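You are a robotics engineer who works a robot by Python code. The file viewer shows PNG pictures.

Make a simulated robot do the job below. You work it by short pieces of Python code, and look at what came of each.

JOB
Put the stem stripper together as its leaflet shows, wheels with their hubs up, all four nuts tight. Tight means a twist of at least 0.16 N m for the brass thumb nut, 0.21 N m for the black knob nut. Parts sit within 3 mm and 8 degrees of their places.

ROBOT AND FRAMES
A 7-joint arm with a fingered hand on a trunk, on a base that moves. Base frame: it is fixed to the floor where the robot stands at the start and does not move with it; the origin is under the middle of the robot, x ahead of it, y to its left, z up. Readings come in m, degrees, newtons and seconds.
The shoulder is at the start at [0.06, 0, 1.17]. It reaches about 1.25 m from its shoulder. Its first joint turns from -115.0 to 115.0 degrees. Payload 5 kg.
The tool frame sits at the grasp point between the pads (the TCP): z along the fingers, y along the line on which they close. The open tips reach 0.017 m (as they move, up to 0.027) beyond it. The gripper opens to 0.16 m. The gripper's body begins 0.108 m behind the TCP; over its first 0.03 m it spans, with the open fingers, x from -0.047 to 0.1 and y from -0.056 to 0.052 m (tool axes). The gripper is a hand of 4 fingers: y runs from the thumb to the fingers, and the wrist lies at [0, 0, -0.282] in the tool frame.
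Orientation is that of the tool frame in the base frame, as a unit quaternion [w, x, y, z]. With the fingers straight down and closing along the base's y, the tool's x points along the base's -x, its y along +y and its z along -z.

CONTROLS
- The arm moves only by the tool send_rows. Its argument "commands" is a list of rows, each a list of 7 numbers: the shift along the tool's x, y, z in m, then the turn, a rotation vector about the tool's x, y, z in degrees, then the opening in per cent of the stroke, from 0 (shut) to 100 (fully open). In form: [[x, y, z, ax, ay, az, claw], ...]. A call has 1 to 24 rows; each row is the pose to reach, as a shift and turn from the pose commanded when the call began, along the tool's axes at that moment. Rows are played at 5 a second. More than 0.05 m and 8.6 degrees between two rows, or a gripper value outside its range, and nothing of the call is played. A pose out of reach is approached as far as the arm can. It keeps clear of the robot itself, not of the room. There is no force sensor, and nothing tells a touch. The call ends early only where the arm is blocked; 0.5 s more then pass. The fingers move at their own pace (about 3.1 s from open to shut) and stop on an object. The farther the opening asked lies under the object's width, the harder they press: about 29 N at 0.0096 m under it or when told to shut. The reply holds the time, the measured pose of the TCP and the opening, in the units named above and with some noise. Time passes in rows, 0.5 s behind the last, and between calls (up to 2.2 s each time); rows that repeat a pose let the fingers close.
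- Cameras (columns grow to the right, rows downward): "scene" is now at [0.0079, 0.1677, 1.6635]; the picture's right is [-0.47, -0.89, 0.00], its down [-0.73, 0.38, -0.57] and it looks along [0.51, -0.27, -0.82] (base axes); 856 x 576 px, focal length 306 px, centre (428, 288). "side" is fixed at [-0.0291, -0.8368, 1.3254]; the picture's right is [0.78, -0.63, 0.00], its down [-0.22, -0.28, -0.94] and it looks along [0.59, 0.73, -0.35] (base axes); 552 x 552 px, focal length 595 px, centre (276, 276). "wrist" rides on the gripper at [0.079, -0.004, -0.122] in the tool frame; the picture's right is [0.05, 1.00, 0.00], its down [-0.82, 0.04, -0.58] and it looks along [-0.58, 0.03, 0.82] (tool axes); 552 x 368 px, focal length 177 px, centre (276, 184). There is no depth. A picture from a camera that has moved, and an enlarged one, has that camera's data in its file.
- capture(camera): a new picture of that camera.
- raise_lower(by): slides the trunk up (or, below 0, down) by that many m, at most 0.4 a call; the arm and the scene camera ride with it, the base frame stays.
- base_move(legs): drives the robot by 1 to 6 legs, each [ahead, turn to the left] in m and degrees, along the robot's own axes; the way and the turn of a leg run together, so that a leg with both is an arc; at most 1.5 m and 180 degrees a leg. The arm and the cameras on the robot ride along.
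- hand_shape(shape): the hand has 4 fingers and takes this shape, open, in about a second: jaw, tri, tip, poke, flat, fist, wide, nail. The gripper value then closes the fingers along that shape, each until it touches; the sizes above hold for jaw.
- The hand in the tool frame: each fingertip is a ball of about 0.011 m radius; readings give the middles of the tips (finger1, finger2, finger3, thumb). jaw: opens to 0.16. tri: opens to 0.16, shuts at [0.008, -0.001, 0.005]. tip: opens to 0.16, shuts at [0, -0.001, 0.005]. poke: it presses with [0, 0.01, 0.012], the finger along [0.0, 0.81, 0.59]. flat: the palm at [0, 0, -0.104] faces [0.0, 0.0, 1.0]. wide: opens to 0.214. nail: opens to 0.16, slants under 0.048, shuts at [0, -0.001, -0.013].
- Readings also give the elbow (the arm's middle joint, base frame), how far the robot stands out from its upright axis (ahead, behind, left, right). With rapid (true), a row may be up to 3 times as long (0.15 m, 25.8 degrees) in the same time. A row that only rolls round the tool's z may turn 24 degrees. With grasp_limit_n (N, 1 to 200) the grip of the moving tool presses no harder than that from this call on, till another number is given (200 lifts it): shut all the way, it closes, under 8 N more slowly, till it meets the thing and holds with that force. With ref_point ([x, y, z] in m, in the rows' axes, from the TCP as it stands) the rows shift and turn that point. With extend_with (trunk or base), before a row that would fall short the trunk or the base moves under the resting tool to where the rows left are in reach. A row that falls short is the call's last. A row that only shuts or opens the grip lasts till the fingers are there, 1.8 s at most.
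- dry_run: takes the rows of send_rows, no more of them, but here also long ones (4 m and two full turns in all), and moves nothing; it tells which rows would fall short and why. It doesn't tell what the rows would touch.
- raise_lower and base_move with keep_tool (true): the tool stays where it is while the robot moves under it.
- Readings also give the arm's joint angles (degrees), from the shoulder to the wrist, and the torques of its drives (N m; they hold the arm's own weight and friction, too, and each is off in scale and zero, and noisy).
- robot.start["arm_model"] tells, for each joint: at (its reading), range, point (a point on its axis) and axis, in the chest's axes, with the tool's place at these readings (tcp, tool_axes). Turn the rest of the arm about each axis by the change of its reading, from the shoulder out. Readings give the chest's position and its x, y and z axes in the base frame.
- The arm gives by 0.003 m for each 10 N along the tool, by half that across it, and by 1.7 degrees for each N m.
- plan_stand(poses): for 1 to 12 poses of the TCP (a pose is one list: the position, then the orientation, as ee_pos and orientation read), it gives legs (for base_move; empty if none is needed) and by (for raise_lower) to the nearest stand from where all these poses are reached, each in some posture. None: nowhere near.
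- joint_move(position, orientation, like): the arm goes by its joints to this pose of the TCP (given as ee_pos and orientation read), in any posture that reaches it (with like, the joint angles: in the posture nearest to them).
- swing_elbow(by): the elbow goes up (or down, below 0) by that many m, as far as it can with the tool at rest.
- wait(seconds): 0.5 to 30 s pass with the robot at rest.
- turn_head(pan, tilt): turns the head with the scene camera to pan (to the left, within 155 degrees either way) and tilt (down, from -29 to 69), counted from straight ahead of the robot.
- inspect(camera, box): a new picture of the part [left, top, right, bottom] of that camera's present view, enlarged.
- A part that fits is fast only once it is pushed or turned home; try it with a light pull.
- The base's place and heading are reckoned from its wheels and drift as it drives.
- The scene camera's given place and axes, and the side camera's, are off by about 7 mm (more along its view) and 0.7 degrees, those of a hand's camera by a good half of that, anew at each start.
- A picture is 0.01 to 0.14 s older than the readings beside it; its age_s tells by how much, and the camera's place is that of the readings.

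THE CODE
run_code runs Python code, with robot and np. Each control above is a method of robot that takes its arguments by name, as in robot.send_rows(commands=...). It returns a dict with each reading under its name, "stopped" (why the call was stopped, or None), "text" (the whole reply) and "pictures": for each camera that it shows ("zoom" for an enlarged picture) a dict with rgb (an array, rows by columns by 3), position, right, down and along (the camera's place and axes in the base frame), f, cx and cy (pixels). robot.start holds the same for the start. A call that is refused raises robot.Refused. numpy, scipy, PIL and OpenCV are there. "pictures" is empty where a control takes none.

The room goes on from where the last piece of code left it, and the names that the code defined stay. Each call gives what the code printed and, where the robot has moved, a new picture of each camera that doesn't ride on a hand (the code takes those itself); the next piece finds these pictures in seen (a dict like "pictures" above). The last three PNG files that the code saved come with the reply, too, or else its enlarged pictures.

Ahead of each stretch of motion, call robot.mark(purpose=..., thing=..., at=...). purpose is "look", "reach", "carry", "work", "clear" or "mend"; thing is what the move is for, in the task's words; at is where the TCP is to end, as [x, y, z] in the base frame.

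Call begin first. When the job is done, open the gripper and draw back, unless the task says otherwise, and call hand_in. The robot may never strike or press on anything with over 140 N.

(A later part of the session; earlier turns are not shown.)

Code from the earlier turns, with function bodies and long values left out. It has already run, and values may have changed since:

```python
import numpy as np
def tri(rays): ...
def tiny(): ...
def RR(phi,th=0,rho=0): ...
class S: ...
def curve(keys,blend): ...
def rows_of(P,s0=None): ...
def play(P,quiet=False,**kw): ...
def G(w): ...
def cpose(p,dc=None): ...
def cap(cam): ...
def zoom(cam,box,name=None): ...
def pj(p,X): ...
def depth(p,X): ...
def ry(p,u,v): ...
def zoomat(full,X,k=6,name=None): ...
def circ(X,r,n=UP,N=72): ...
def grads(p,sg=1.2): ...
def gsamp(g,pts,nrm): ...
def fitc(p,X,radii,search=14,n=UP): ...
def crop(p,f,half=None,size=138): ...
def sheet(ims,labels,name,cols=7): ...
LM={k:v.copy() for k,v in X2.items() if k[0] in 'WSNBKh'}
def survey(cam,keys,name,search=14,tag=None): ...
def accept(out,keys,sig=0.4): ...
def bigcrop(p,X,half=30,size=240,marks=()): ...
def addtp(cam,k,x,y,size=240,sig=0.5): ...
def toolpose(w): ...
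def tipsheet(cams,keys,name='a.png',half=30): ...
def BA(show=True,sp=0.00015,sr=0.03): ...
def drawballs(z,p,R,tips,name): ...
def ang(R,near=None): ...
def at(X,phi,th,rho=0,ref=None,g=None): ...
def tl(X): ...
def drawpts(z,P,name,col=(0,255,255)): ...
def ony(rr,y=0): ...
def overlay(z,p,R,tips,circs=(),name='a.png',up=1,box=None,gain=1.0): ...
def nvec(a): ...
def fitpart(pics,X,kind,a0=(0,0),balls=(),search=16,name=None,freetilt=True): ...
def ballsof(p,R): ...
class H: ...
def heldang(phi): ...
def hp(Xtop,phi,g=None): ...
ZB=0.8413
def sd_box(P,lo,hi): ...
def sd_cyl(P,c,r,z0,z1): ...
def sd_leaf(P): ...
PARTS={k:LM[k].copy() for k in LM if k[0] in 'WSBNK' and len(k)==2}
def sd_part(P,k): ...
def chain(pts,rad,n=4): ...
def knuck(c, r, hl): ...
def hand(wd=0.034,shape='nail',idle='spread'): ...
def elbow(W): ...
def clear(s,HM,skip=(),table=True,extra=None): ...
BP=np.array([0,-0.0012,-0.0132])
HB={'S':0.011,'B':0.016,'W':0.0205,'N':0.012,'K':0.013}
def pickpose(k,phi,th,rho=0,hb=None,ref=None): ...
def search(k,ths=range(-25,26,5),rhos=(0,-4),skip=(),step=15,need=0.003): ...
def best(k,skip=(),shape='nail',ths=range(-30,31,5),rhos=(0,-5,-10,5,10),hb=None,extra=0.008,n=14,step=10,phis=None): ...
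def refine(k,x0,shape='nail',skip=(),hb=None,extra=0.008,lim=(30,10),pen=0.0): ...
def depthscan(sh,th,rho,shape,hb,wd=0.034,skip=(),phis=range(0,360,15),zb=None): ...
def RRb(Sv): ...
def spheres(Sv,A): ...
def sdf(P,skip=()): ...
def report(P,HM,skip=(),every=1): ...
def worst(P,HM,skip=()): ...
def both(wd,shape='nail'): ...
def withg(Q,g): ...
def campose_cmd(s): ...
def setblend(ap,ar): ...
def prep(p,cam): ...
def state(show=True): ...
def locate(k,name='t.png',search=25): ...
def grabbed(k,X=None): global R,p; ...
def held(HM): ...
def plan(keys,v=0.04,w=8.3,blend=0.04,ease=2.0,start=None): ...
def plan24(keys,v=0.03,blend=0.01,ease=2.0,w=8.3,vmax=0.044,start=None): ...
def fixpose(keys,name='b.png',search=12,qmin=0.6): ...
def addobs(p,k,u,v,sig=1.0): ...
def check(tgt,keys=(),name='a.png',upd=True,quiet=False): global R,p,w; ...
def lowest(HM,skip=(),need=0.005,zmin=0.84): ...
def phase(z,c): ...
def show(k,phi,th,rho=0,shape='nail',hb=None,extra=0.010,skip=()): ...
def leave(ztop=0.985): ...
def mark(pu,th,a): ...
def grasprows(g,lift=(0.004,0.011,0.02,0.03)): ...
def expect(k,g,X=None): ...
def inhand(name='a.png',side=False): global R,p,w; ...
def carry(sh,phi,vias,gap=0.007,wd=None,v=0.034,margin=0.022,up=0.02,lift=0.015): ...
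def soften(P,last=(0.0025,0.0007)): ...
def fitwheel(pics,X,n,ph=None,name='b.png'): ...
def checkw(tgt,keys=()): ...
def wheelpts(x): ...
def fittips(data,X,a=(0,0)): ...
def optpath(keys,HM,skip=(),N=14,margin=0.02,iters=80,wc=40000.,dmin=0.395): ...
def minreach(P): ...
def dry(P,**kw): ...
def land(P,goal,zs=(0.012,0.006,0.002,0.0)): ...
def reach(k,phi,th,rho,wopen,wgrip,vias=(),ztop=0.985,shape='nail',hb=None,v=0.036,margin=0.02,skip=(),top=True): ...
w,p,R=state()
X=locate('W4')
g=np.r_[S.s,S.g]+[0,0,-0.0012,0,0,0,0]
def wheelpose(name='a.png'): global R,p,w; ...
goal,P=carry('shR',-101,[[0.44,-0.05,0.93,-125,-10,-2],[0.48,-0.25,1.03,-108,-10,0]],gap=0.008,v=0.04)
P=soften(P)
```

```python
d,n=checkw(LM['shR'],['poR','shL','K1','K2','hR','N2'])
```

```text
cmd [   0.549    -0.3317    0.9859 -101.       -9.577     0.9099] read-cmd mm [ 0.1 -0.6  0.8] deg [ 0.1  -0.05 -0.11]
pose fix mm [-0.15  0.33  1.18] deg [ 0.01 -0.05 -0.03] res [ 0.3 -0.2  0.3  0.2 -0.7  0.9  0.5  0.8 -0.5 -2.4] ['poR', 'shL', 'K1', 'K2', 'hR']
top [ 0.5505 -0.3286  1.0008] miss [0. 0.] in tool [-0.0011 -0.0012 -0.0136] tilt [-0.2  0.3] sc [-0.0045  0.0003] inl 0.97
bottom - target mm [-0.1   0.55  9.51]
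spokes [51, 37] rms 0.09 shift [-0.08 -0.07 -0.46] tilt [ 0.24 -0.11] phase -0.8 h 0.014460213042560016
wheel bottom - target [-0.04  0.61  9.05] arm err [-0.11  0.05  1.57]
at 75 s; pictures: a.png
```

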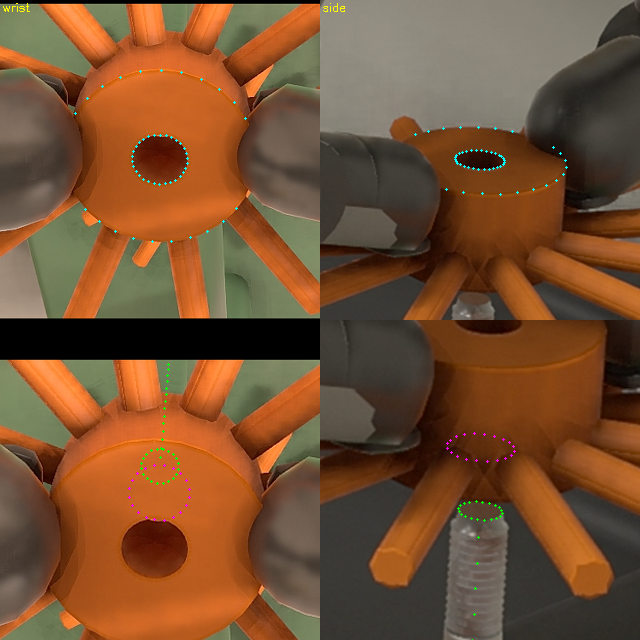

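```python
def threadrows(d,zend,keep=0.5,vmax=0.016):
    s0=np.r_[S.s,0];s0[:2]-=d[:2]-(1-keep)*S.ep[:2];D=s0[2]-zend;gap=d[2]-S.ep[2]*(1-keep)
    zs=[max(gap-0.005,0.0005),max(gap-0.002,0.0012),gap+0.001,gap+0.005,gap+0.011];zs=[z for z in zs if z<D-0.001];st=0.009
    while D-zs[-1]>0.022: zs.append(zs[-1]+min(st,vmax));st+=0.004
    rem=D-zs[-1];zs+=[D-rem*0.45,D-rem*0.12,D] if rem>0.008 else [D-rem*0.3,D]
    return np.array([s0-[0,0,z,0,0,0,0] for z in zs])
def seatz(ztop): return ztop-(RR(*S.s[3:6])@H.p)[2]
def putdown(d,ztop,wopen,sh,skip=(),over=0.001,need=0.005,keep=0.5):
    zl=lowest(both(wopen),skip=tuple(skip)+tuple(k for k in PARTS if np.linalg.norm(PARTS[k][:2]-LM[sh][:2])<0.01),need=need);ze=max(zl,seatz(ztop)+over);print('seat at',seatz(ztop),'end',ze)
    P=threadrows(d,ze,keep);o_=P[-1].copy();o_[6]=G(wopen);r=play(np.vstack([P,o_]));PARTS[H.name]=np.r_[LM[sh][:2],ztop];S.ep=np.zeros(3);S.eR=np.eye(3);return r
r=putdown(d,ZB+0.043,0.042,'shR');zoom('side',[295,325,415,445],'a.png')
```

```text
lowest 0.8779427087704558 [(np.float64(0.004891860794877537), 'poR', np.str_('cam')), (np.float64(0.009255293458415248), 'shL', np.str_('palm'))]
seat at 0.8714639961170368 end 0.8779427087704558
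t 79.5 stopped None pos [0.5487, -0.3338, 0.8773] q [-0.059, -0.634, 0.769, -0.06] w 0.0415
 tips [[0.0299, 0.1242, -0.0155], [-0.0002, 0.0325, -0.0118], [-0.0301, 0.1241, -0.0149], [0.0002, -0.0342, -0.0141]]
 j [68.2, 47.7, 48.4, 117.8, 111.1, -45.9, 37.5] tq [-1.95, -40.22, 12.75, -9.48, -0.11, -0.44, -0.43] chest 1.1705 elbow [0.2347, -0.3462, 1.4829]
 err mm [-0.3198 -1.4896 -0.6427] deg [-0.0416 -0.0971 -0.0602]
at 80 s; pictures: scene, side, a.png
```

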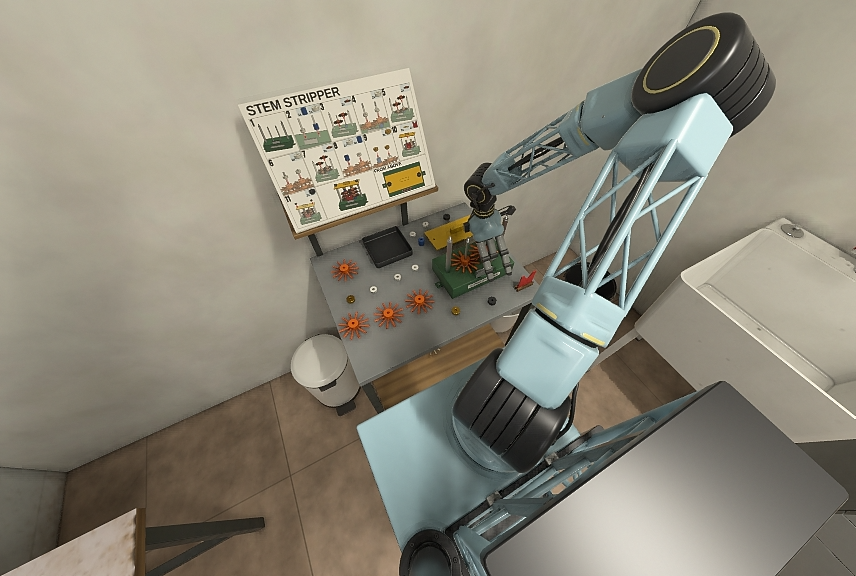

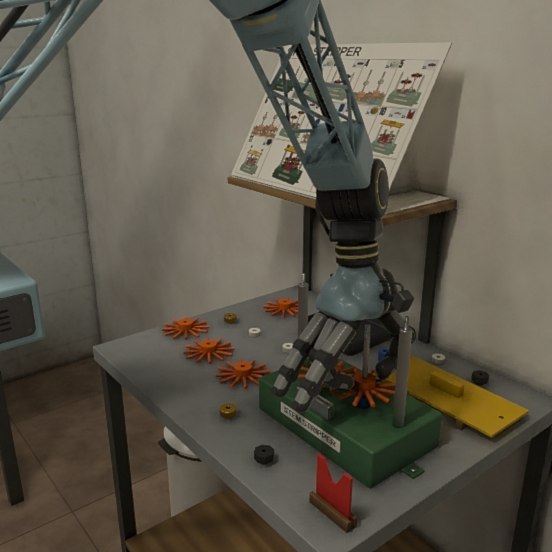

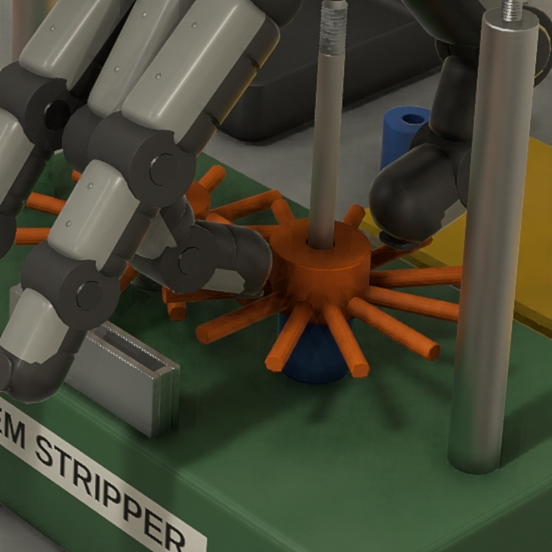

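```python
kw=dict(ths=range(-15,16,3),rhos=(-2,-4),n=5,step=10)
o=best('S2',**kw);o=best('S3',**kw);o=best('S4',**kw);print();o=best('S4',skip=['S3','S2'],**kw);o=best('S3',skip=['S2'],**kw);tiny()
```

```text
S2 nail (160, 3, -4) [(np.float64(10.5), 'table', 'f1'), (np.float64(12.6), 'N1', 'f2'), (np.float64(13.2), 'shelf', 'wrist')]
S2 nail (10, -6, -2) [(np.float64(4.5), 'N1', 'thumb'), (np.float64(4.5), 'table', 'f3'), (np.float64(11.9), 'S3', 'f3')]
S2 nail (140, 15, -4) [(np.float64(4.0), 'table', 'f1'), (np.float64(8.5), 'W6', 'f3'), (np.float64(18.9), 'W2', 'thumb')]
S2 nail (170, 15, -4) [(np.float64(4.0), 'table', 'f1'), (np.float64(8.6), 'N1', 'f2'), (np.float64(21.0), 'S3', 'thumb')]
S2 nail (90, -3, -4) [(np.float64(1.5), 'W2', 'thumb'), (np.float64(2.6), 'W6', 'f1'), (np.float64(3.8), 'tray', 'f3')]
S3 nail (150, 6, -4) [(np.float64(8.9), 'table', 'f1'), (np.float64(13.9), 'W6', 'f3'), (np.float64(16.0), 'tray', 'f3')]
S3 nail (110, 12, -4) [(np.float64(4.0), 'tray', 'f1'), (np.float64(5.7), 'table', 'f1'), (np.float64(11.3), 'W3', 'thumb')]
S3 nail (10, -6, -2) [(np.float64(3.8), 'base', 'f3'), (np.float64(4.5), 'table', 'f3'), (np.float64(5.7), 'S4', 'f2')]
S3 nail (80, -3, -4) [(np.float64(3.5), 'tray', 'f3'), (np.float64(3.5), 'shelf', 'wrist'), (np.float64(10.5), 'table', 'f3')]
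S3 nail (40, -15, -4) [(np.float64(1.6), 'tray', 'f1'), (np.float64(4.0), 'table', 'f3'), (np.float64(15.1), 'S4', 'f2')]
S4 nail (190, 9, -4) [(np.float64(7.3), 'table', 'f1'), (np.float64(7.6), 'S3', 'f2'), (np.float64(13.8), 'shelf', 'wrist')]
S4 nail (110, 6, -4) [(np.float64(1.5), 'shelf', 'wrist'), (np.float64(1.9), 'tray', 'f1'), (np.float64(8.9), 'table', 'f1')]
S4 nail (80, -12, -4) [(np.float64(0.5), 'B2', 'f3'), (np.float64(1.3), 'tray', 'f2'), (np.float64(3.2), 'shelf', 'wrist')]
S4 nail (20, -15, -4) [(np.float64(-2.6), 'base', 'f3'), (np.float64(-1.4), 'plate', 'f1'), (np.float64(1.9), 'S3', 'thumb')]
S4 nail (220, 9, -4) [(np.float64(-3.8), 'W3', 'f1'), (np.float64(-3.3), 'shelf', 'wrist'), (np.float64(-1.1), 'poL', 'cam')]

S4 nail (190, 9, -4) [(np.float64(7.3), 'table', 'f1'), (np.float64(13.8), 'shelf', 'wrist'), (np.float64(18.9), 'poL', 'cam')]
S4 nail (110, 6, -4) [(np.float64(1.5), 'shelf', 'wrist'), (np.float64(1.9), 'tray', 'f1'), (np.float64(8.9), 'table', 'f1')]
S4 nail (80, -12, -4) [(np.float64(0.5), 'B2', 'f3'), (np.float64(1.3), 'tray', 'f2'), (np.float64(3.2), 'shelf', 'wrist')]
S4 nail (20, -15, -4) [(np.float64(-2.6), 'base', 'f3'), (np.float64(-1.4), 'plate', 'f1'), (np.float64(4.0), 'table', 'f3')]
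S4 nail (220, 9, -4) [(np.float64(-3.8), 'W3', 'f1'), (np.float64(-3.3), 'shelf', 'wrist'), (np.float64(-1.1), 'poL', 'cam')]
S3 nail (150, 6, -4) [(np.float64(8.9), 'table', 'f1'), (np.float64(13.9), 'W6', 'f3'), (np.float64(16.0), 'tray', 'f3')]
S3 nail (110, 12, -4) [(np.float64(4.0), 'tray', 'f1'), (np.float64(5.7), 'table', 'f1'), (np.float64(11.3), 'W3', 'thumb')]
S3 nail (10, -6, -2) [(np.float64(3.8), 'base', 'f3'), (np.float64(4.5), 'table', 'f3'), (np.float64(5.7), 'S4', 'f2')]
S3 nail (80, -3, -4) [(np.float64(3.5), 'tray', 'f3'), (np.float64(3.5), 'shelf', 'wrist'), (np.float64(10.5), 'table', 'f3')]
S3 nail (40, -15, -4) [(np.float64(1.6), 'tray', 'f1'), (np.float64(4.0), 'table', 'f3'), (np.float64(15.1), 'S4', 'f2')]
at 80 s; pictures: t.png
```

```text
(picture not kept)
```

```python
HB['S']=0.011
show('S4',-170,10,-3)
goal,P=reach('S4',-170,10,-3,0.042,0.034,vias=[[0.50,-0.27,1.03,-115,0,0],[0.52,-0.12,1.02,-145,5,-3],[0.61,-0.10,0.88,-168,10,-3]],v=0.034)
report(P,both(0.034),every=2);dry(P);tiny()
```

```text
S4 -170 10 -3 spread [(5.1, 'table', 'f1'), (6.6, 'S3', 'f2'), (18.0, 'base', 'thumb'), (19.1, 'shelf', 'wrist')]
S4 -170 10 -3 relaxed [(-11.0, 'table', 'f1'), (6.6, 'S3', 'f2'), (18.0, 'base', 'thumb'), (19.1, 'shelf', 'wrist')]
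rows 17 worst [('W4', 9, 'f2', 0.0), ('table', 11, 'f1', 16.0), ('shR', 12, 'thumb', 0.0), ('S4', 16, 'thumb', 16.0), ('poR', 17, 'cam', 0.0)]
[ 0.549 -0.332  0.888] [-101.  -10.    1.   26.] [(9, 'W4', 'f2'), (12, 'shR', 'thumb')]
[ 0.549 -0.332  0.952] [-101.  -10.    1.   26.] [(12, 'shR', 'thumb'), (47, 'poR', 'thumb')]
[ 0.548 -0.299  0.997] [-107.   -8.    1.   21.] [(38, 'shR', 'thumb'), (43, 'shL', 'f2')]
[ 0.547 -0.235  1.017] [-120.   -5.    0.   21.] [(32, 'poL', 'f2'), (49, 'shL', 'thumb')]
[ 0.563 -0.175  1.006] [-135.   -0.    0.   21.] [(20, 'poL', 'thumb'), (51, 'shelf', 'thumb')]
[ 0.59  -0.142  0.955] [-148.    3.    0.   21.] [(37, 'poL', 'thumb'), (38, 'shelf', 'palm')]
[ 0.618 -0.122  0.898] [-160.    7.   -0.   21.] [(20, 'poL', 'palm'), (25, 'shelf', 'palm')]
[ 0.65  -0.114  0.84 ] [-168.    9.   -2.   21.] [(20, 'poL', 'cam'), (20, 'base', 'thumb')]
[ 0.659 -0.114  0.802] [-170.   10.   -3.   21.] [(11, 'table', 'f1'), (16, 'S4', 'thumb')]
[ 0.659 -0.114  0.786] [-170.   10.   -3.   21.] [(-5, 'table', 'f1'), (6, 'S4', 'thumb')]
[ 0.659 -0.114  0.78 ] [-170.   10.   -3.   21.] [(-11, 'table', 'f1'), (4, 'S4', 'thumb')]
21 rows; min reach 0.541 ; every row is in reach
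at 80 s; pictures: scene, side, t.png
```

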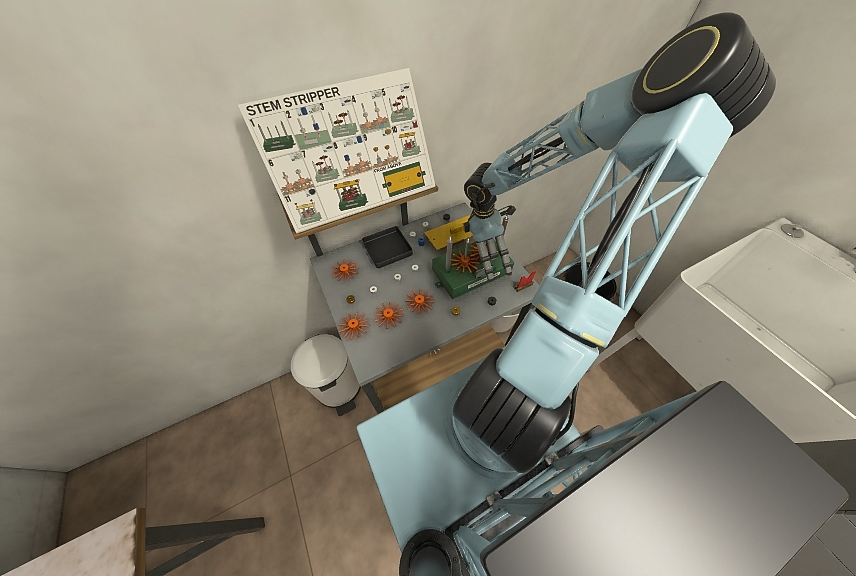

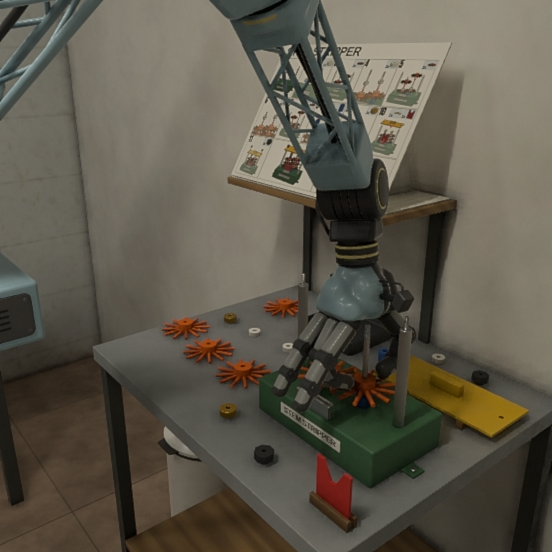

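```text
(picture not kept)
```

```python
mark('reach','white spacer',goal);r=play(P)
```

```text
t 84.2 stopped None pos [0.6594, -0.114, 0.78] q [0.085, -0.09, 0.992, 0.032] w 0.0339
 tips [[0.0296, 0.1253, -0.0148], [0.0001, 0.0278, -0.0112], [-0.0295, 0.1206, -0.0125], [-0.0003, -0.03, -0.015]]
 j [35.5, 50.0, 26.2, 116.3, 125.7, -15.2, 112.9] tq [-2.22, -43.59, 9.25, -8.26, 0.26, 0.03, -0.31] chest 1.1708 elbow [0.4018, -0.2216, 1.4615]
 err mm [ 0.1849 -0.2424 -0.1547] deg [-0.1833 -0.0727  0.0876]
at 84 s; pictures: scene, side
```

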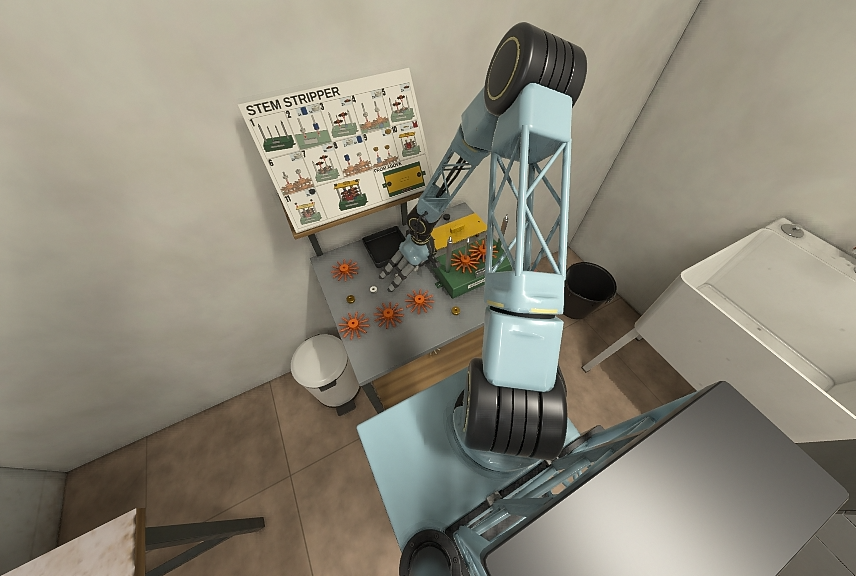

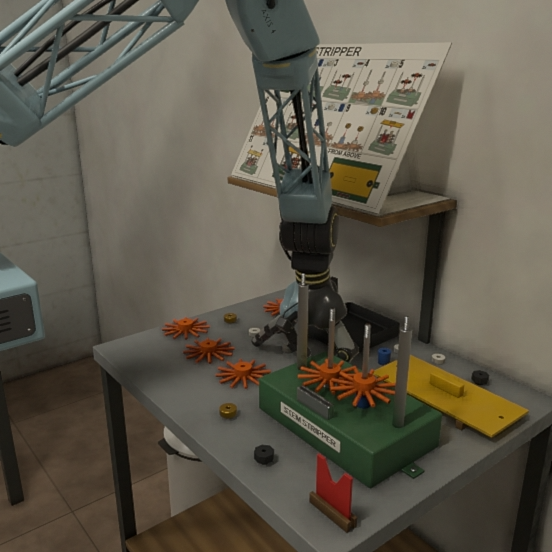

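```python
w,p,R=state();X=locate('S4');print(tl(X));zoom('wrist',[200,130,352,231],'a.png')
```

```text
cmd [   0.6592   -0.1138    0.7802 -170.       10.       -3.    ] read-cmd mm [ 0.7 -0.8  1.1] deg [-0.   -0.1  -0.02]
S4 [ 0.6569 -0.1165  0.7911] moved mm [-0.4 -0.5  0. ] q 0.73 scale [0.9693 0.9993]
[ 0.0012 -0.0013 -0.0109]
at 84 s; pictures: t.png, a.png
```

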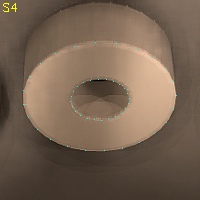

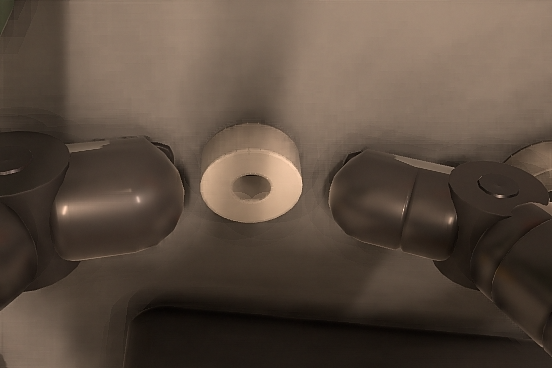

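```python
g=np.r_[S.s,S.g];P=grasprows(g,lift=(0.005,0.013,0.021,0.029))[1:]
r=play(P,grasp_limit_n=8);expect('S4',g,X)
```

```text
t 86.8 stopped None pos [0.6593, -0.114, 0.8086] q [0.085, -0.09, 0.992, 0.032] w 0.0038
 tips [[0.0297, 0.1212, -0.0108], [-0.0001, 0.0082, -0.0113], [-0.0299, 0.1203, -0.0109], [0.0002, -0.0173, -0.0141]]
 j [38.3, 47.9, 29.8, 117.0, 127.7, -18.1, 110.9] tq [-1.35, -42.58, 10.17, -9.14, 0.25, 0.12, -0.43] chest 1.1708 elbow [0.3845, -0.2275, 1.4792]
 err mm [ 0.0849 -0.2424 -0.5547] deg [-0.1833 -0.0727  0.0876]
at 87 s; pictures: scene, side
```

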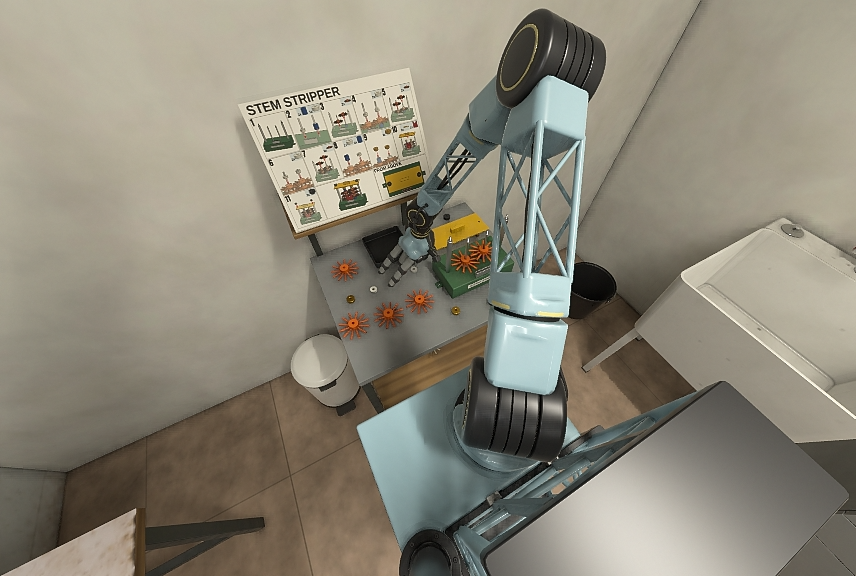

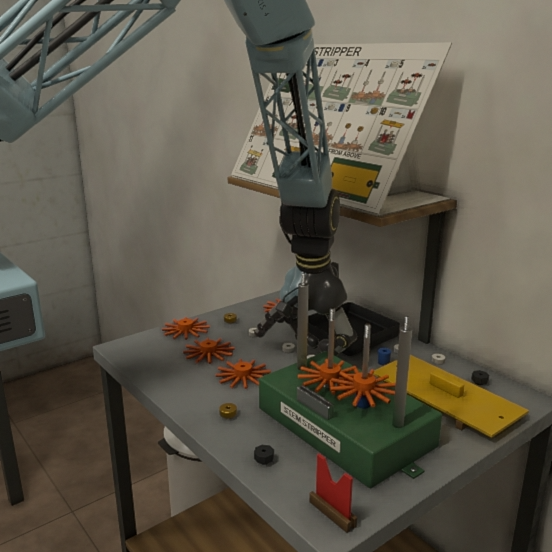

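```python
X,F=inhand();H.p=tl(X);H.n=R.T@F['n'];S.ep=np.zeros(3);S.eR=np.eye(3)
goal,P=carry('shL',-102,[[0.62,-0.12,0.90,-160,8,0],[0.57,-0.17,1.03,-135,5,0]],gap=0.005);P=soften(P);print(goal)
```

```text
cmd [   0.6592   -0.1138    0.8092 -170.       10.       -3.    ] read-cmd mm [ 0.6 -0.9  0.1] deg [ 0.01 -0.21 -0.05]
in hand [ 0.0014  0.0021 -0.011 ] expected [ 0.0009 -0.001  -0.0114] tilt [-7.   1.3] sc [0.0044 0.    ] inl 0.96
rows 11 worst [('shelf', 19, 'wrist', 0.0), ('poL', 20, 'f2', 8.3), ('base', 22, 'thumb', 1.0), ('table', 25, 'f1', 0.0), ('leaf', 27, 'wrist', 0.3)]
min reach 0.541 14
every row is in reach
[   0.5519   -0.2535    0.9757 -102.       12.661    -9.7534]
at 87 s; pictures: scene, side, a.png
```

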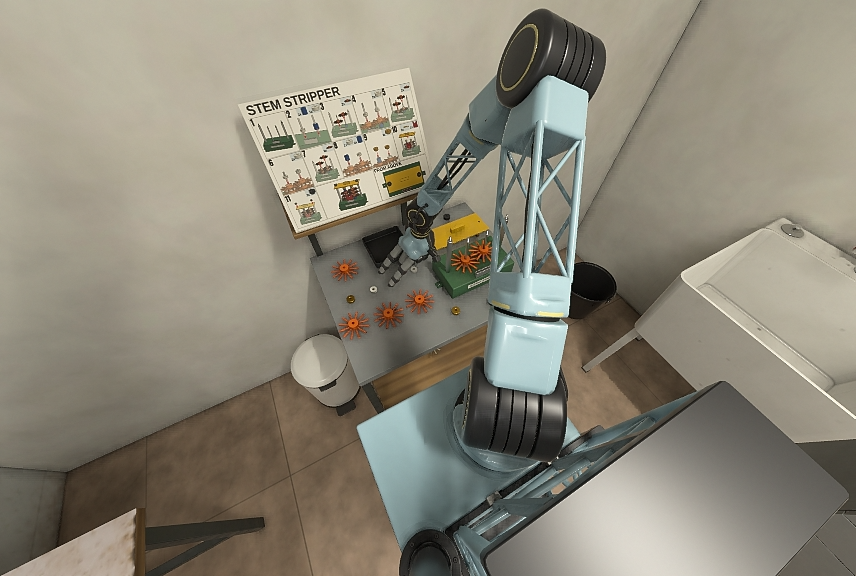

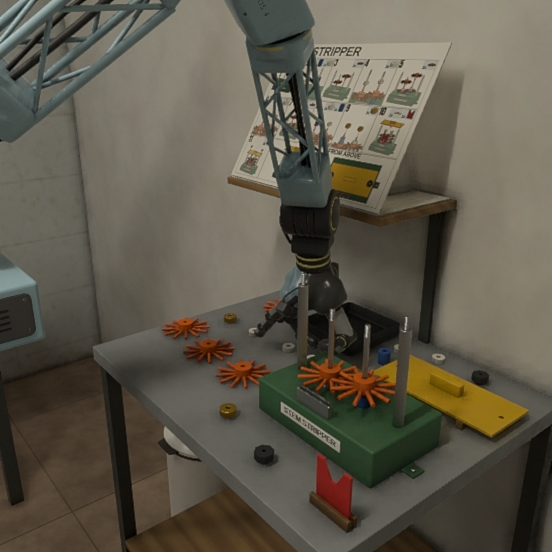

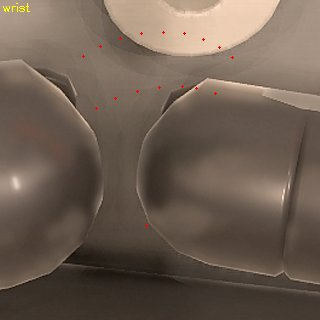

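```python
PARTS['S4']=LM['S4'].copy();w,p,R=state();X=locate('S4',search=50);zoom('wrist',[200,110,352,211],'a.png');PARTS['S4']=X
```

```text
cmd [   0.6592   -0.1138    0.8092 -170.       10.       -3.    ] read-cmd mm [ 0.6 -0.9  0.1] deg [ 0.01 -0.21 -0.05]
S4 [ 0.6514 -0.1087  0.7912] moved mm [-5.8  7.5  0. ] q 0.65 scale [0.9787 1.0188]
at 87 s; pictures: t.png, a.png
```

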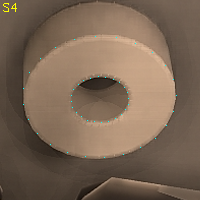

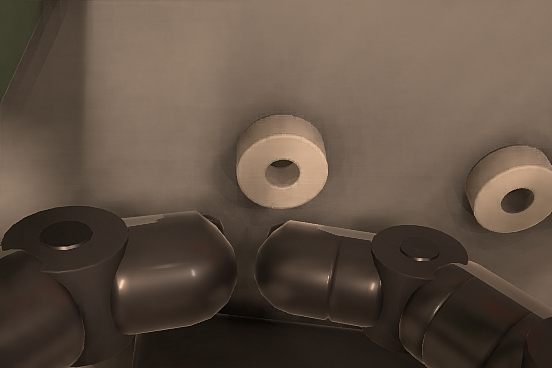

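```python
S.ep=np.zeros(3);S.eR=np.eye(3)
PARTS['S4']=X+[0.0,0.0003,0];goal=show('S4',-163,9,-2.5,hb=0.0108)
mark('mend','white spacer',goal)
g=np.r_[goal,G(0.034)];a=np.r_[S.s,G(0.034)]
P=np.array([a+(g-a)*[t,t,u,t,t,t,0] for t,u in[(0.3,0.03),(0.7,0.15),(1,0.35),(1,0.6),(1,0.8),(1,0.94),(1,1)]]);worst(P,hand(0.034),skip=('S4',))
r=play(P)
```

```text
S4 -163 9 -2.5 spread [(4.0, 'S3', 'f2'), (4.3, 'table', 'f1'), (15.6, 'S2', 'f3'), (16.9, 'poL', 'cam')]
S4 -163 9 -2.5 relaxed [(-11.5, 'table', 'f1'), (4.0, 'S3', 'f2'), (16.9, 'poL', 'cam'), (17.3, 'W3', 'f1')]
rows 7 worst [('S3', 4, 'f2', 6.0), ('table', 4, 'f1', 6.0), ('S2', 16, 'f3', 6.0), ('poL', 17, 'cam', 2.0), ('shelf', 18, 'wrist', 2.0)]
t 88.4 stopped None pos [0.6523, -0.1072, 0.7795] q [0.074, -0.148, 0.986, 0.032] w 0.0334
 tips [[0.0305, 0.1253, -0.0149], [-0.0006, 0.0287, -0.0116], [-0.0301, 0.1236, -0.0156], [-0.0004, -0.0305, -0.0139]]
 j [37.2, 50.8, 29.0, 116.3, 124.5, -18.2, 107.4] tq [-2.64, -43.5, 9.87, -8.11, 0.07, 0.3, -0.37] chest 1.1708 elbow [0.3992, -0.2303, 1.4573]
 err mm [-0.5346 -1.0595 -0.4011] deg [-0.1241  0.0306 -0.1311]
at 88 s; pictures: scene, side
```

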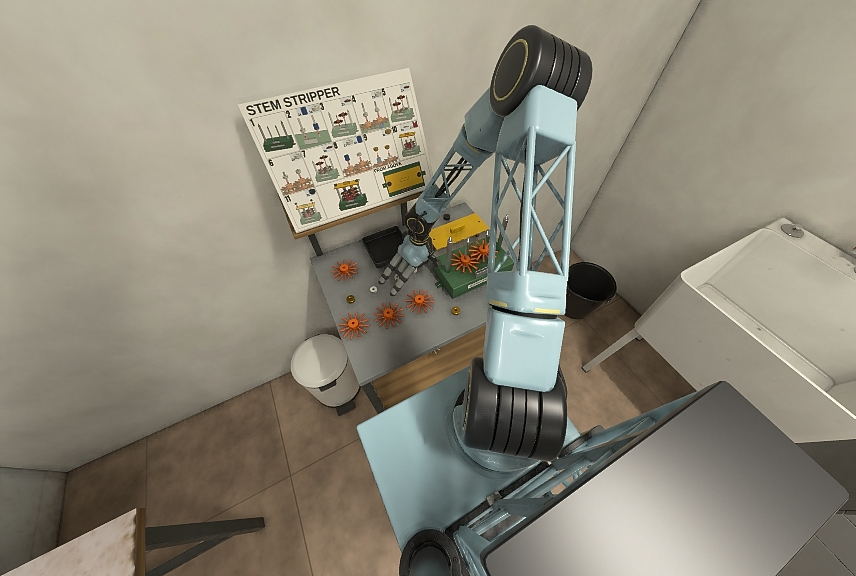

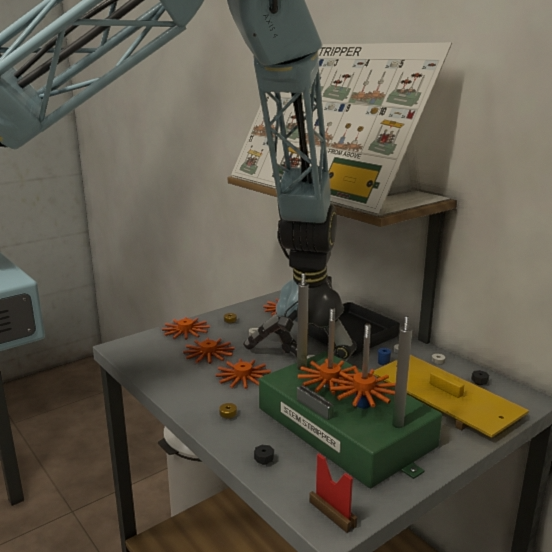

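```python
w,p,R=state();X=locate('S4');print(tl(X));zoom('wrist',[200,130,352,231],'a.png')
```

```text
cmd [   0.6528   -0.1061    0.7799 -163.        9.       -2.5   ] read-cmd mm [ 0.5 -0.7  1.7] deg [-0.08 -0.02 -0.31]
S4 [ 0.6508 -0.1083  0.7912] moved mm [-0.5  0.2  0. ] q 0.85 scale [0.9693 0.9962]
[ 0.001  -0.0006 -0.0108]
at 88 s; pictures: t.png, a.png
```

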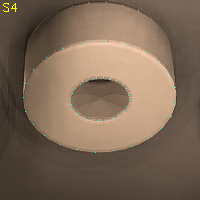

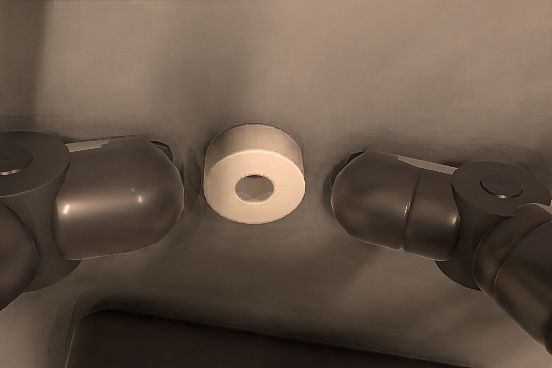

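```python
def centre(X,dz=0.0):
    # shift that puts the part's axis through the middle between the tips
    m=p+R@BP;d=np.r_[(X-m)[:2],dz];print('shift mm',np.round(d*1000,2));return np.r_[S.s[:3]+d,S.s[3:],S.g]
g=centre(X,-0.0005);c=g.copy();c[6]=0
r=play([g,g,c,c,c],grasp_limit_n=5)
```

```text
shift mm [-0.8  0.5 -0.5]
t 90.7 stopped None pos [0.6521, -0.1054, 0.7799] q [0.073, -0.145, 0.986, 0.036] w 0.0176
 tips [[0.0297, 0.116, -0.0077], [0.0002, 0.0177, -0.0121], [-0.0305, 0.1048, -0.0015], [0.0001, -0.0225, -0.0137]]
 j [37.9, 51.1, 29.8, 116.3, 125.0, -18.6, 106.8] tq [-1.23, -42.25, 8.96, -8.84, -0.14, -0.06, -0.49] chest 1.1708 elbow [0.3986, -0.2376, 1.4533]
 err mm [0.0617 0.2412 0.4989] deg [ 0.3361  0.2232 -0.4321]
at 91 s; pictures: scene, side
```

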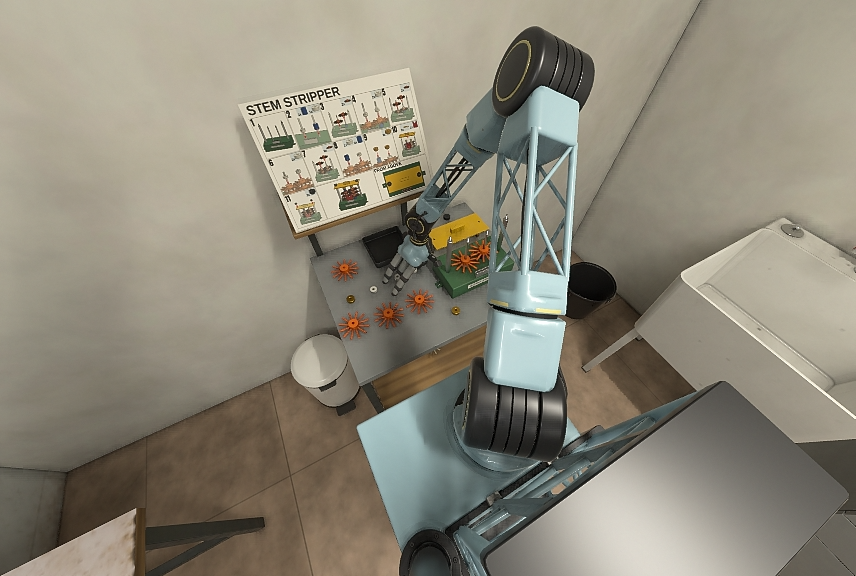

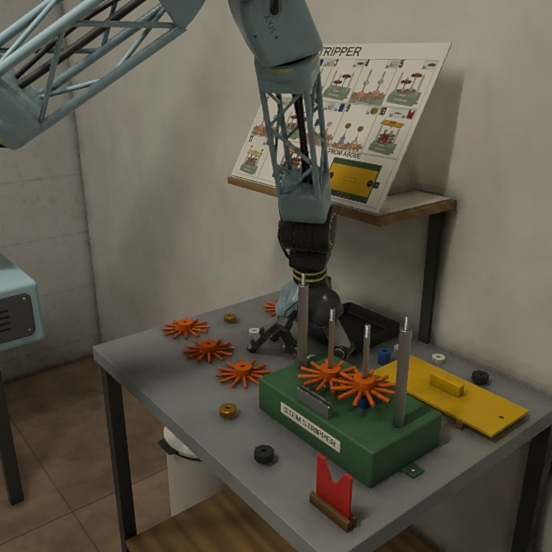

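```python
w,p,R=state();zoom('wrist',[225,150,317,211],'a.png')
```

```text
cmd [   0.652    -0.1056    0.7794 -163.        9.       -2.5   ] read-cmd mm [ 0.2 -0.3  0.8] deg [ 0.44  0.27 -0.48]
at 91 s; pictures: a.png
```

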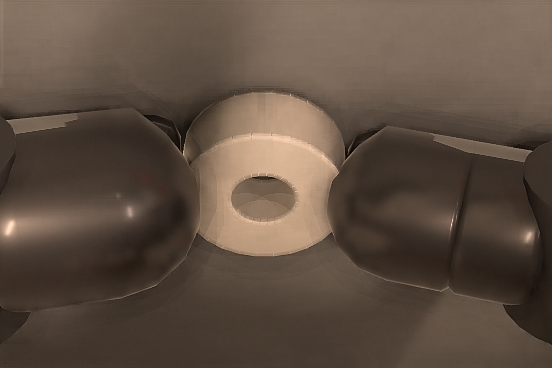

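```python
g=np.r_[S.s,0];X=locate('S4');mark('carry','white spacer',[0.551,-0.255,0.88])
r=play([g+[0,0,z,0,0,0,0] for z in(0.005,0.013,0.021,0.029)]);expect('S4',g,X)
```

```text
S4 [ 0.6506 -0.1085  0.7912] moved mm [-0.8 -0.1  0. ] q 0.65 scale [0.9681 1.0061]
t 92.1 stopped None pos [0.6509, -0.1062, 0.8076] q [0.075, -0.148, 0.986, 0.032] w 0.0176
 tips [[0.0295, 0.1007, 0.0009], [0.0002, 0.0177, -0.0121], [-0.0302, 0.0997, 0.0017], [0.0001, -0.0225, -0.0137]]
 j [39.5, 48.6, 32.1, 117.3, 126.5, -20.5, 105.7] tq [-1.78, -42.41, 10.61, -8.67, 0.25, 0.1, -0.4] chest 1.1708 elbow [0.38, -0.236, 1.4724]
 err mm [-1.1383 -0.5588 -0.8011] deg [-0.107  -0.0823 -0.1349]
at 92 s; pictures: scene, side, t.png
```

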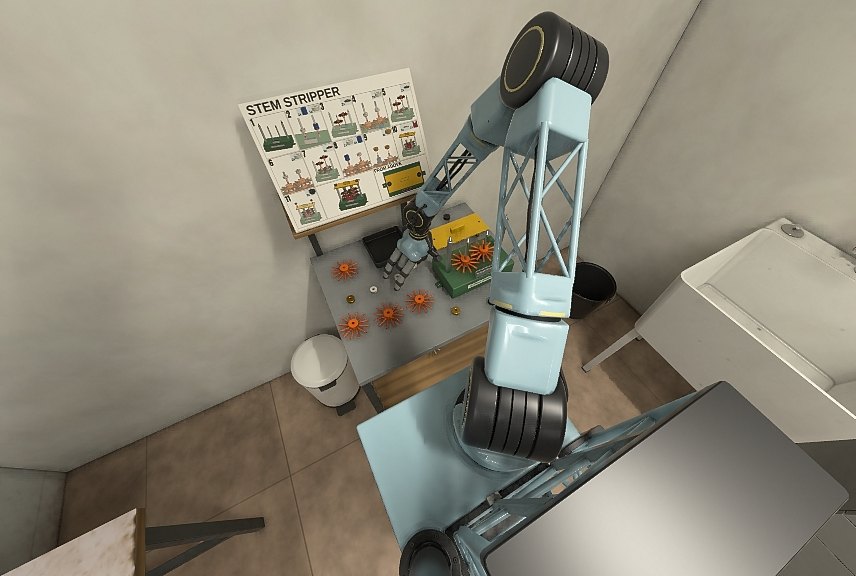

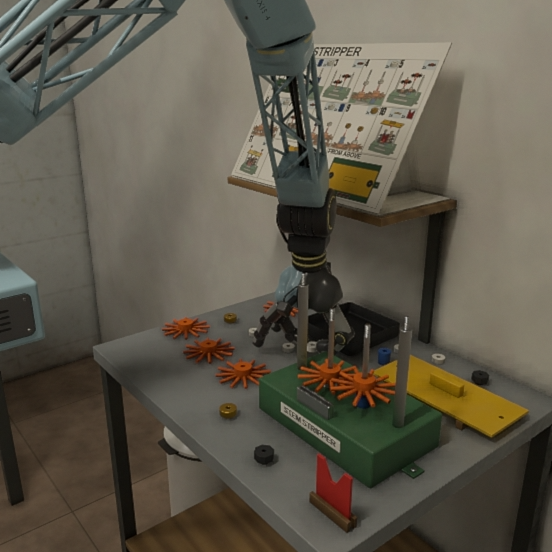

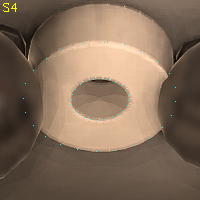

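```python
X,F=inhand()
```

```text
cmd [   0.652    -0.1056    0.8084 -163.        9.       -2.5   ] read-cmd mm [-0.3  0.8  0.2] deg [ 0.06 -0.01 -0.31]
in hand [ 0.0007 -0.0015 -0.0119] expected [ 0.0003 -0.001  -0.0121] tilt [2.1 1. ] sc [0.013  1.0673] inl 0.91
at 92 s; pictures: a.png
```

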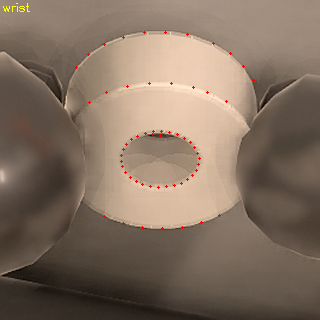

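```python
H.p=tl(X);H.n=R.T@F['n'];S.ep=np.zeros(3);S.eR=np.eye(3)
goal,P=carry('shL',-102,[[0.62,-0.12,0.90,-155,8,0],[0.57,-0.17,1.03,-135,5,0]],gap=0.006);P=soften(P);print(goal)
if dry(P) and len(P)<=24: r=play(P)
```

```text
rows 11 worst [('poL', 17, 'cam', 0.0), ('shelf', 19, 'wrist', 0.0), ('base', 23, 'thumb', 1.0), ('table', 23, 'f1', 0.0), ('leaf', 28, 'wrist', 0.3)]
min reach 0.536 14
every row is in reach
[   0.55     -0.2544    0.9757 -102.        9.3489   -0.2445]
16 rows; min reach 0.536 ; every row is in reach
t 95.4 stopped None pos [0.5486, -0.2553, 0.9759] q [0.062, -0.627, 0.775, 0.054] w 0.0178
 tips [[0.0295, 0.1007, 0.0009], [0.0002, 0.0177, -0.0121], [-0.0302, 0.0997, 0.0017], [0.0001, -0.0225, -0.0137]]
 j [83.0, 49.4, 69.1, 117.4, 133.1, -53.5, 22.8] tq [-1.93, -36.59, 15.93, -9.92, 0.34, -0.06, -0.36] chest 1.1708 elbow [0.1476, -0.3803, 1.4827]
 err mm [-1.3619 -0.9092  0.1763] deg [ 0.0939  0.0819 -0.0641]
at 95 s; pictures: scene, side
```

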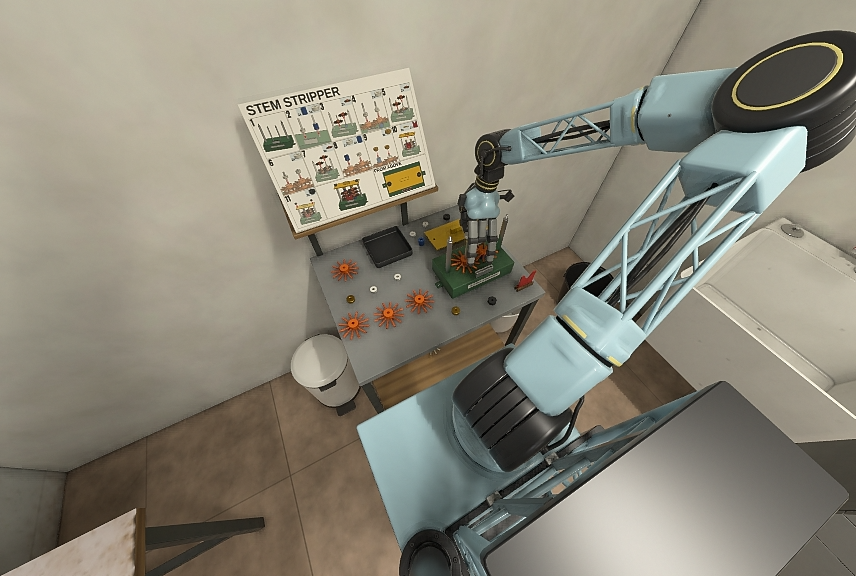

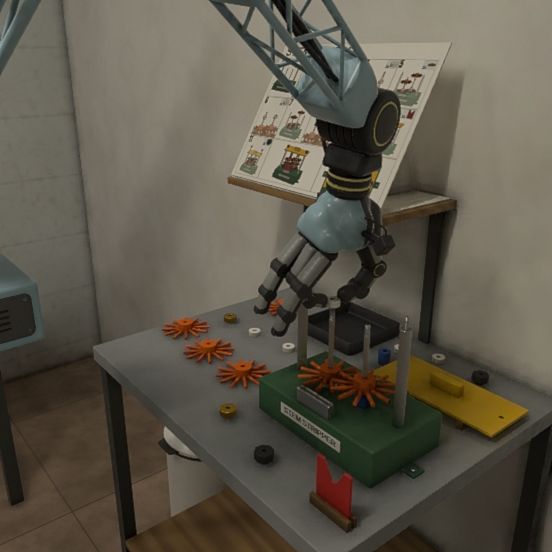

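```python
d,n=check(LM['shL'],['poR','shR','poL','K1','K2','hR','N2']);print(S.ep*1000)
```

```text
cmd [   0.55     -0.2544    0.9757 -102.        9.3489   -0.2445] read-cmd mm [-0.3  0.   0.8] deg [ 0.1   0.1  -0.12]
pose fix mm [-0.2   0.34  0.45] deg [ 0.01 -0.04  0.  ] res [ 0.4 -0.1 -0.4  0.1 -0.2  0.   0.3  0.2] ['poL', 'K1', 'K2', 'N2']
top [ 0.5509 -0.2561  0.9874] miss [0.03 0.03] in tool [-0.0001 -0.0016 -0.011 ] tilt [-0.7  0.7] sc [-0.0002  0.0121] inl 0.92
bottom - target mm [-0.24  1.03  6.07]
[-0.3483  0.35    0.8572]
at 95 s; pictures: a.png
```

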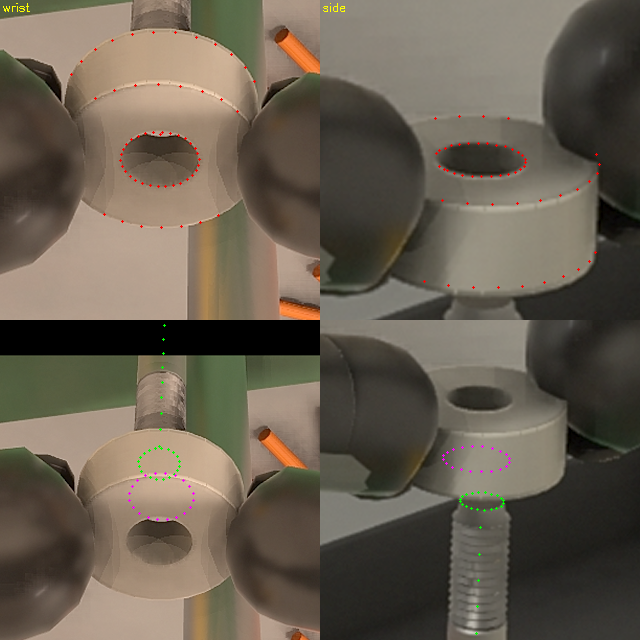

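```python
r=putdown(d,ZB+0.037,0.034,'shL');zoom('side',[290,320,400,430],'a.png')
for a in[(-180,7,-2.5),(-195,7,-2.5),(-205,7,-2.5),(-150,10,-3)]: show('S3',*a,hb=0.0105)
```

```text
lowest 0.8717237141983404 [(np.float64(0.004155954352576312), 'shL', np.str_('palm')), (np.float64(0.004292911917117857), 'shR', np.str_('palm'))]
seat at 0.8674721993807072 end 0.8717237141983404
t 99.7 stopped None pos [0.5502, -0.2567, 0.8722] q [0.062, -0.627, 0.775, 0.054] w 0.0345
 tips [[0.0305, 0.1201, -0.0099], [0.0, 0.0276, -0.0124], [-0.0299, 0.1238, -0.0155], [-0.0003, -0.0312, -0.0145]]
 j [77.3, 56.0, 59.2, 118.1, 123.5, -45.7, 27.7] tq [-2.0, -39.48, 15.91, -7.76, 0.36, -0.12, -0.38] chest 1.171 elbow [0.1897, -0.4044, 1.4299]
 err mm [ 0.1742 -1.4539  0.4763] deg [ 0.0939  0.0819 -0.0641]
S3 -180 7 -2.5 spread [(5.1, 'table', 'f1'), (10.2, 'S2', 'f1'), (16.6, 'shelf', 'wrist'), (26.3, 'leaf', 'wrist')]
S3 -180 7 -2.5 relaxed [(-10.9, 'table', 'f1'), (-3.9, 'S2', 'f1'), (16.6, 'shelf', 'wrist'), (26.3, 'leaf', 'wrist')]
S3 -195 7 -2.5 spread [(5.1, 'table', 'f1'), (7.4, 'S2', 'f1'), (15.5, 'W6', 'f3'), (18.2, 'shelf', 'wrist')]
S3 -195 7 -2.5 relaxed [(-13.9, 'S2', 'f1'), (-10.9, 'table', 'f1'), (18.2, 'shelf', 'wrist'), (22.1, 'tray', 'f3')]
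S3 -205 7 -2.5 spread [(5.1, 'table', 'f1'), (10.9, 'W6', 'f3'), (15.4, 'S2', 'f1'), (18.0, 'shelf', 'wrist')]
S3 -205 7 -2.5 relaxed [(-10.9, 'table', 'f1'), (0.1, 'S2', 'f1'), (7.4, 'tray', 'f3'), (18.0, 'shelf', 'wrist')]
S3 -150 10 -3 spread [(-6.5, 'W2', 'f1'), (4.6, 'table', 'f1'), (17.5, 'S2', 'f3'), (18.1, 'shelf', 'wrist')]
S3 -150 10 -3 relaxed [(-11.5, 'table', 'f1'), (-7.8, 'S2', 'f3'), (-5.6, 'W2', 'f1'), (18.1, 'shelf', 'wrist')]
at 100 s; pictures: scene, side, a.png
```

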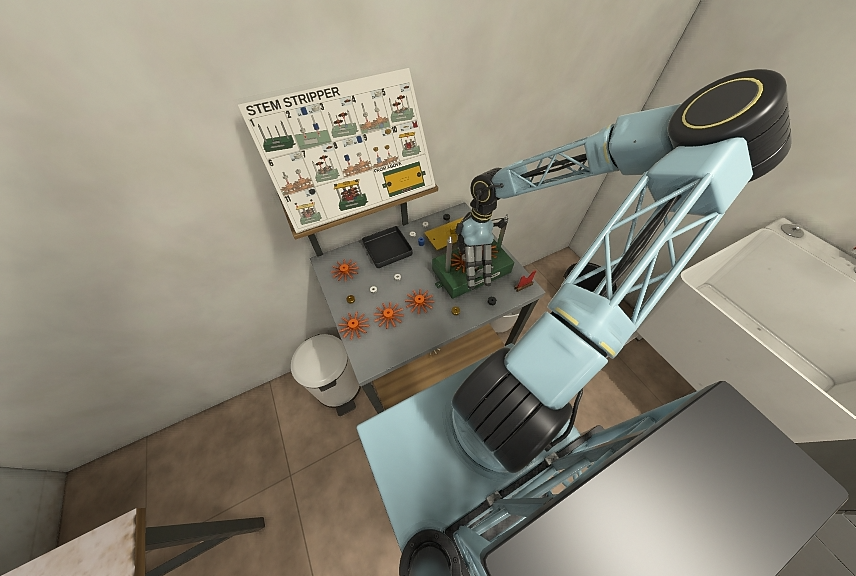

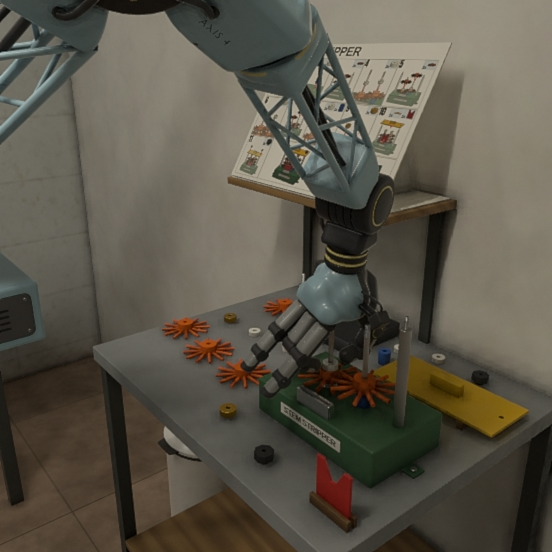

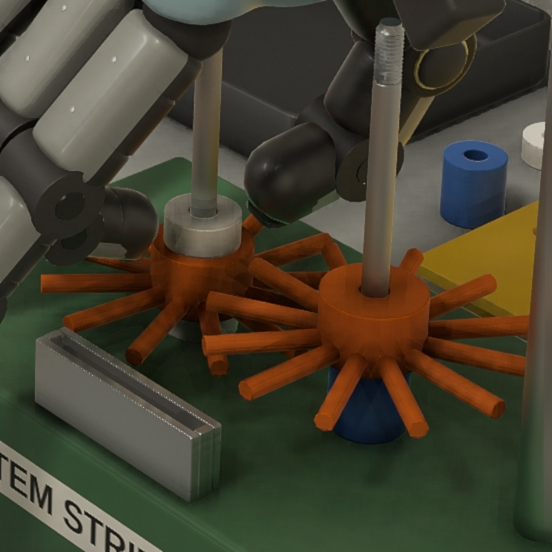

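```python
HB['S']=0.0104
show('S3',-174,6,-3)
goal,P=reach('S3',-174,6,-3,0.034,0.034,vias=[[0.54,-0.2,1.03,-125,5,0],[0.59,-0.08,0.92,-160,6,-3]],v=0.034)
if dry(P) and len(P)<=24: mark('reach','white spacer',goal);r=play(P)
```

```text
S3 -174 6 -3 spread [(6.6, 'table', 'f1'), (10.4, 'shelf', 'wrist'), (17.3, 'S2', 'f1'), (20.4, 'leaf', 'wrist')]
S3 -174 6 -3 relaxed [(-9.6, 'table', 'f1'), (6.2, 'S2', 'f1'), (10.4, 'shelf', 'wrist'), (20.4, 'leaf', 'wrist')]
rows 16 worst [('S2', 10, 'f1', 15.0), ('shelf', 10, 'wrist', 15.0), ('S4', 12, 'thumb', 0.0), ('shL', 12, 'thumb', 2.3), ('table', 12, 'f1', 15.0)]
20 rows; min reach 0.536 ; every row is in reach
t 104.1 stopped None pos [0.6499, -0.0403, 0.7797] q [0.052, -0.055, 0.997, 0.028] w 0.0348
 tips [[0.0307, 0.1239, -0.0145], [0.0, 0.0276, -0.0124], [-0.0307, 0.1252, -0.0154], [-0.0003, -0.0312, -0.0145]]
 j [26.5, 49.2, 25.0, 117.0, 128.0, -18.2, 123.2] tq [-2.8, -41.45, 8.79, -7.26, 0.2, 0.29, -0.37] chest 1.1712 elbow [0.4281, -0.1657, 1.4671]
 err mm [ 0.0483 -0.9213  0.2728] deg [-0.098  -0.137   0.1487]
at 104 s; pictures: scene, side
```

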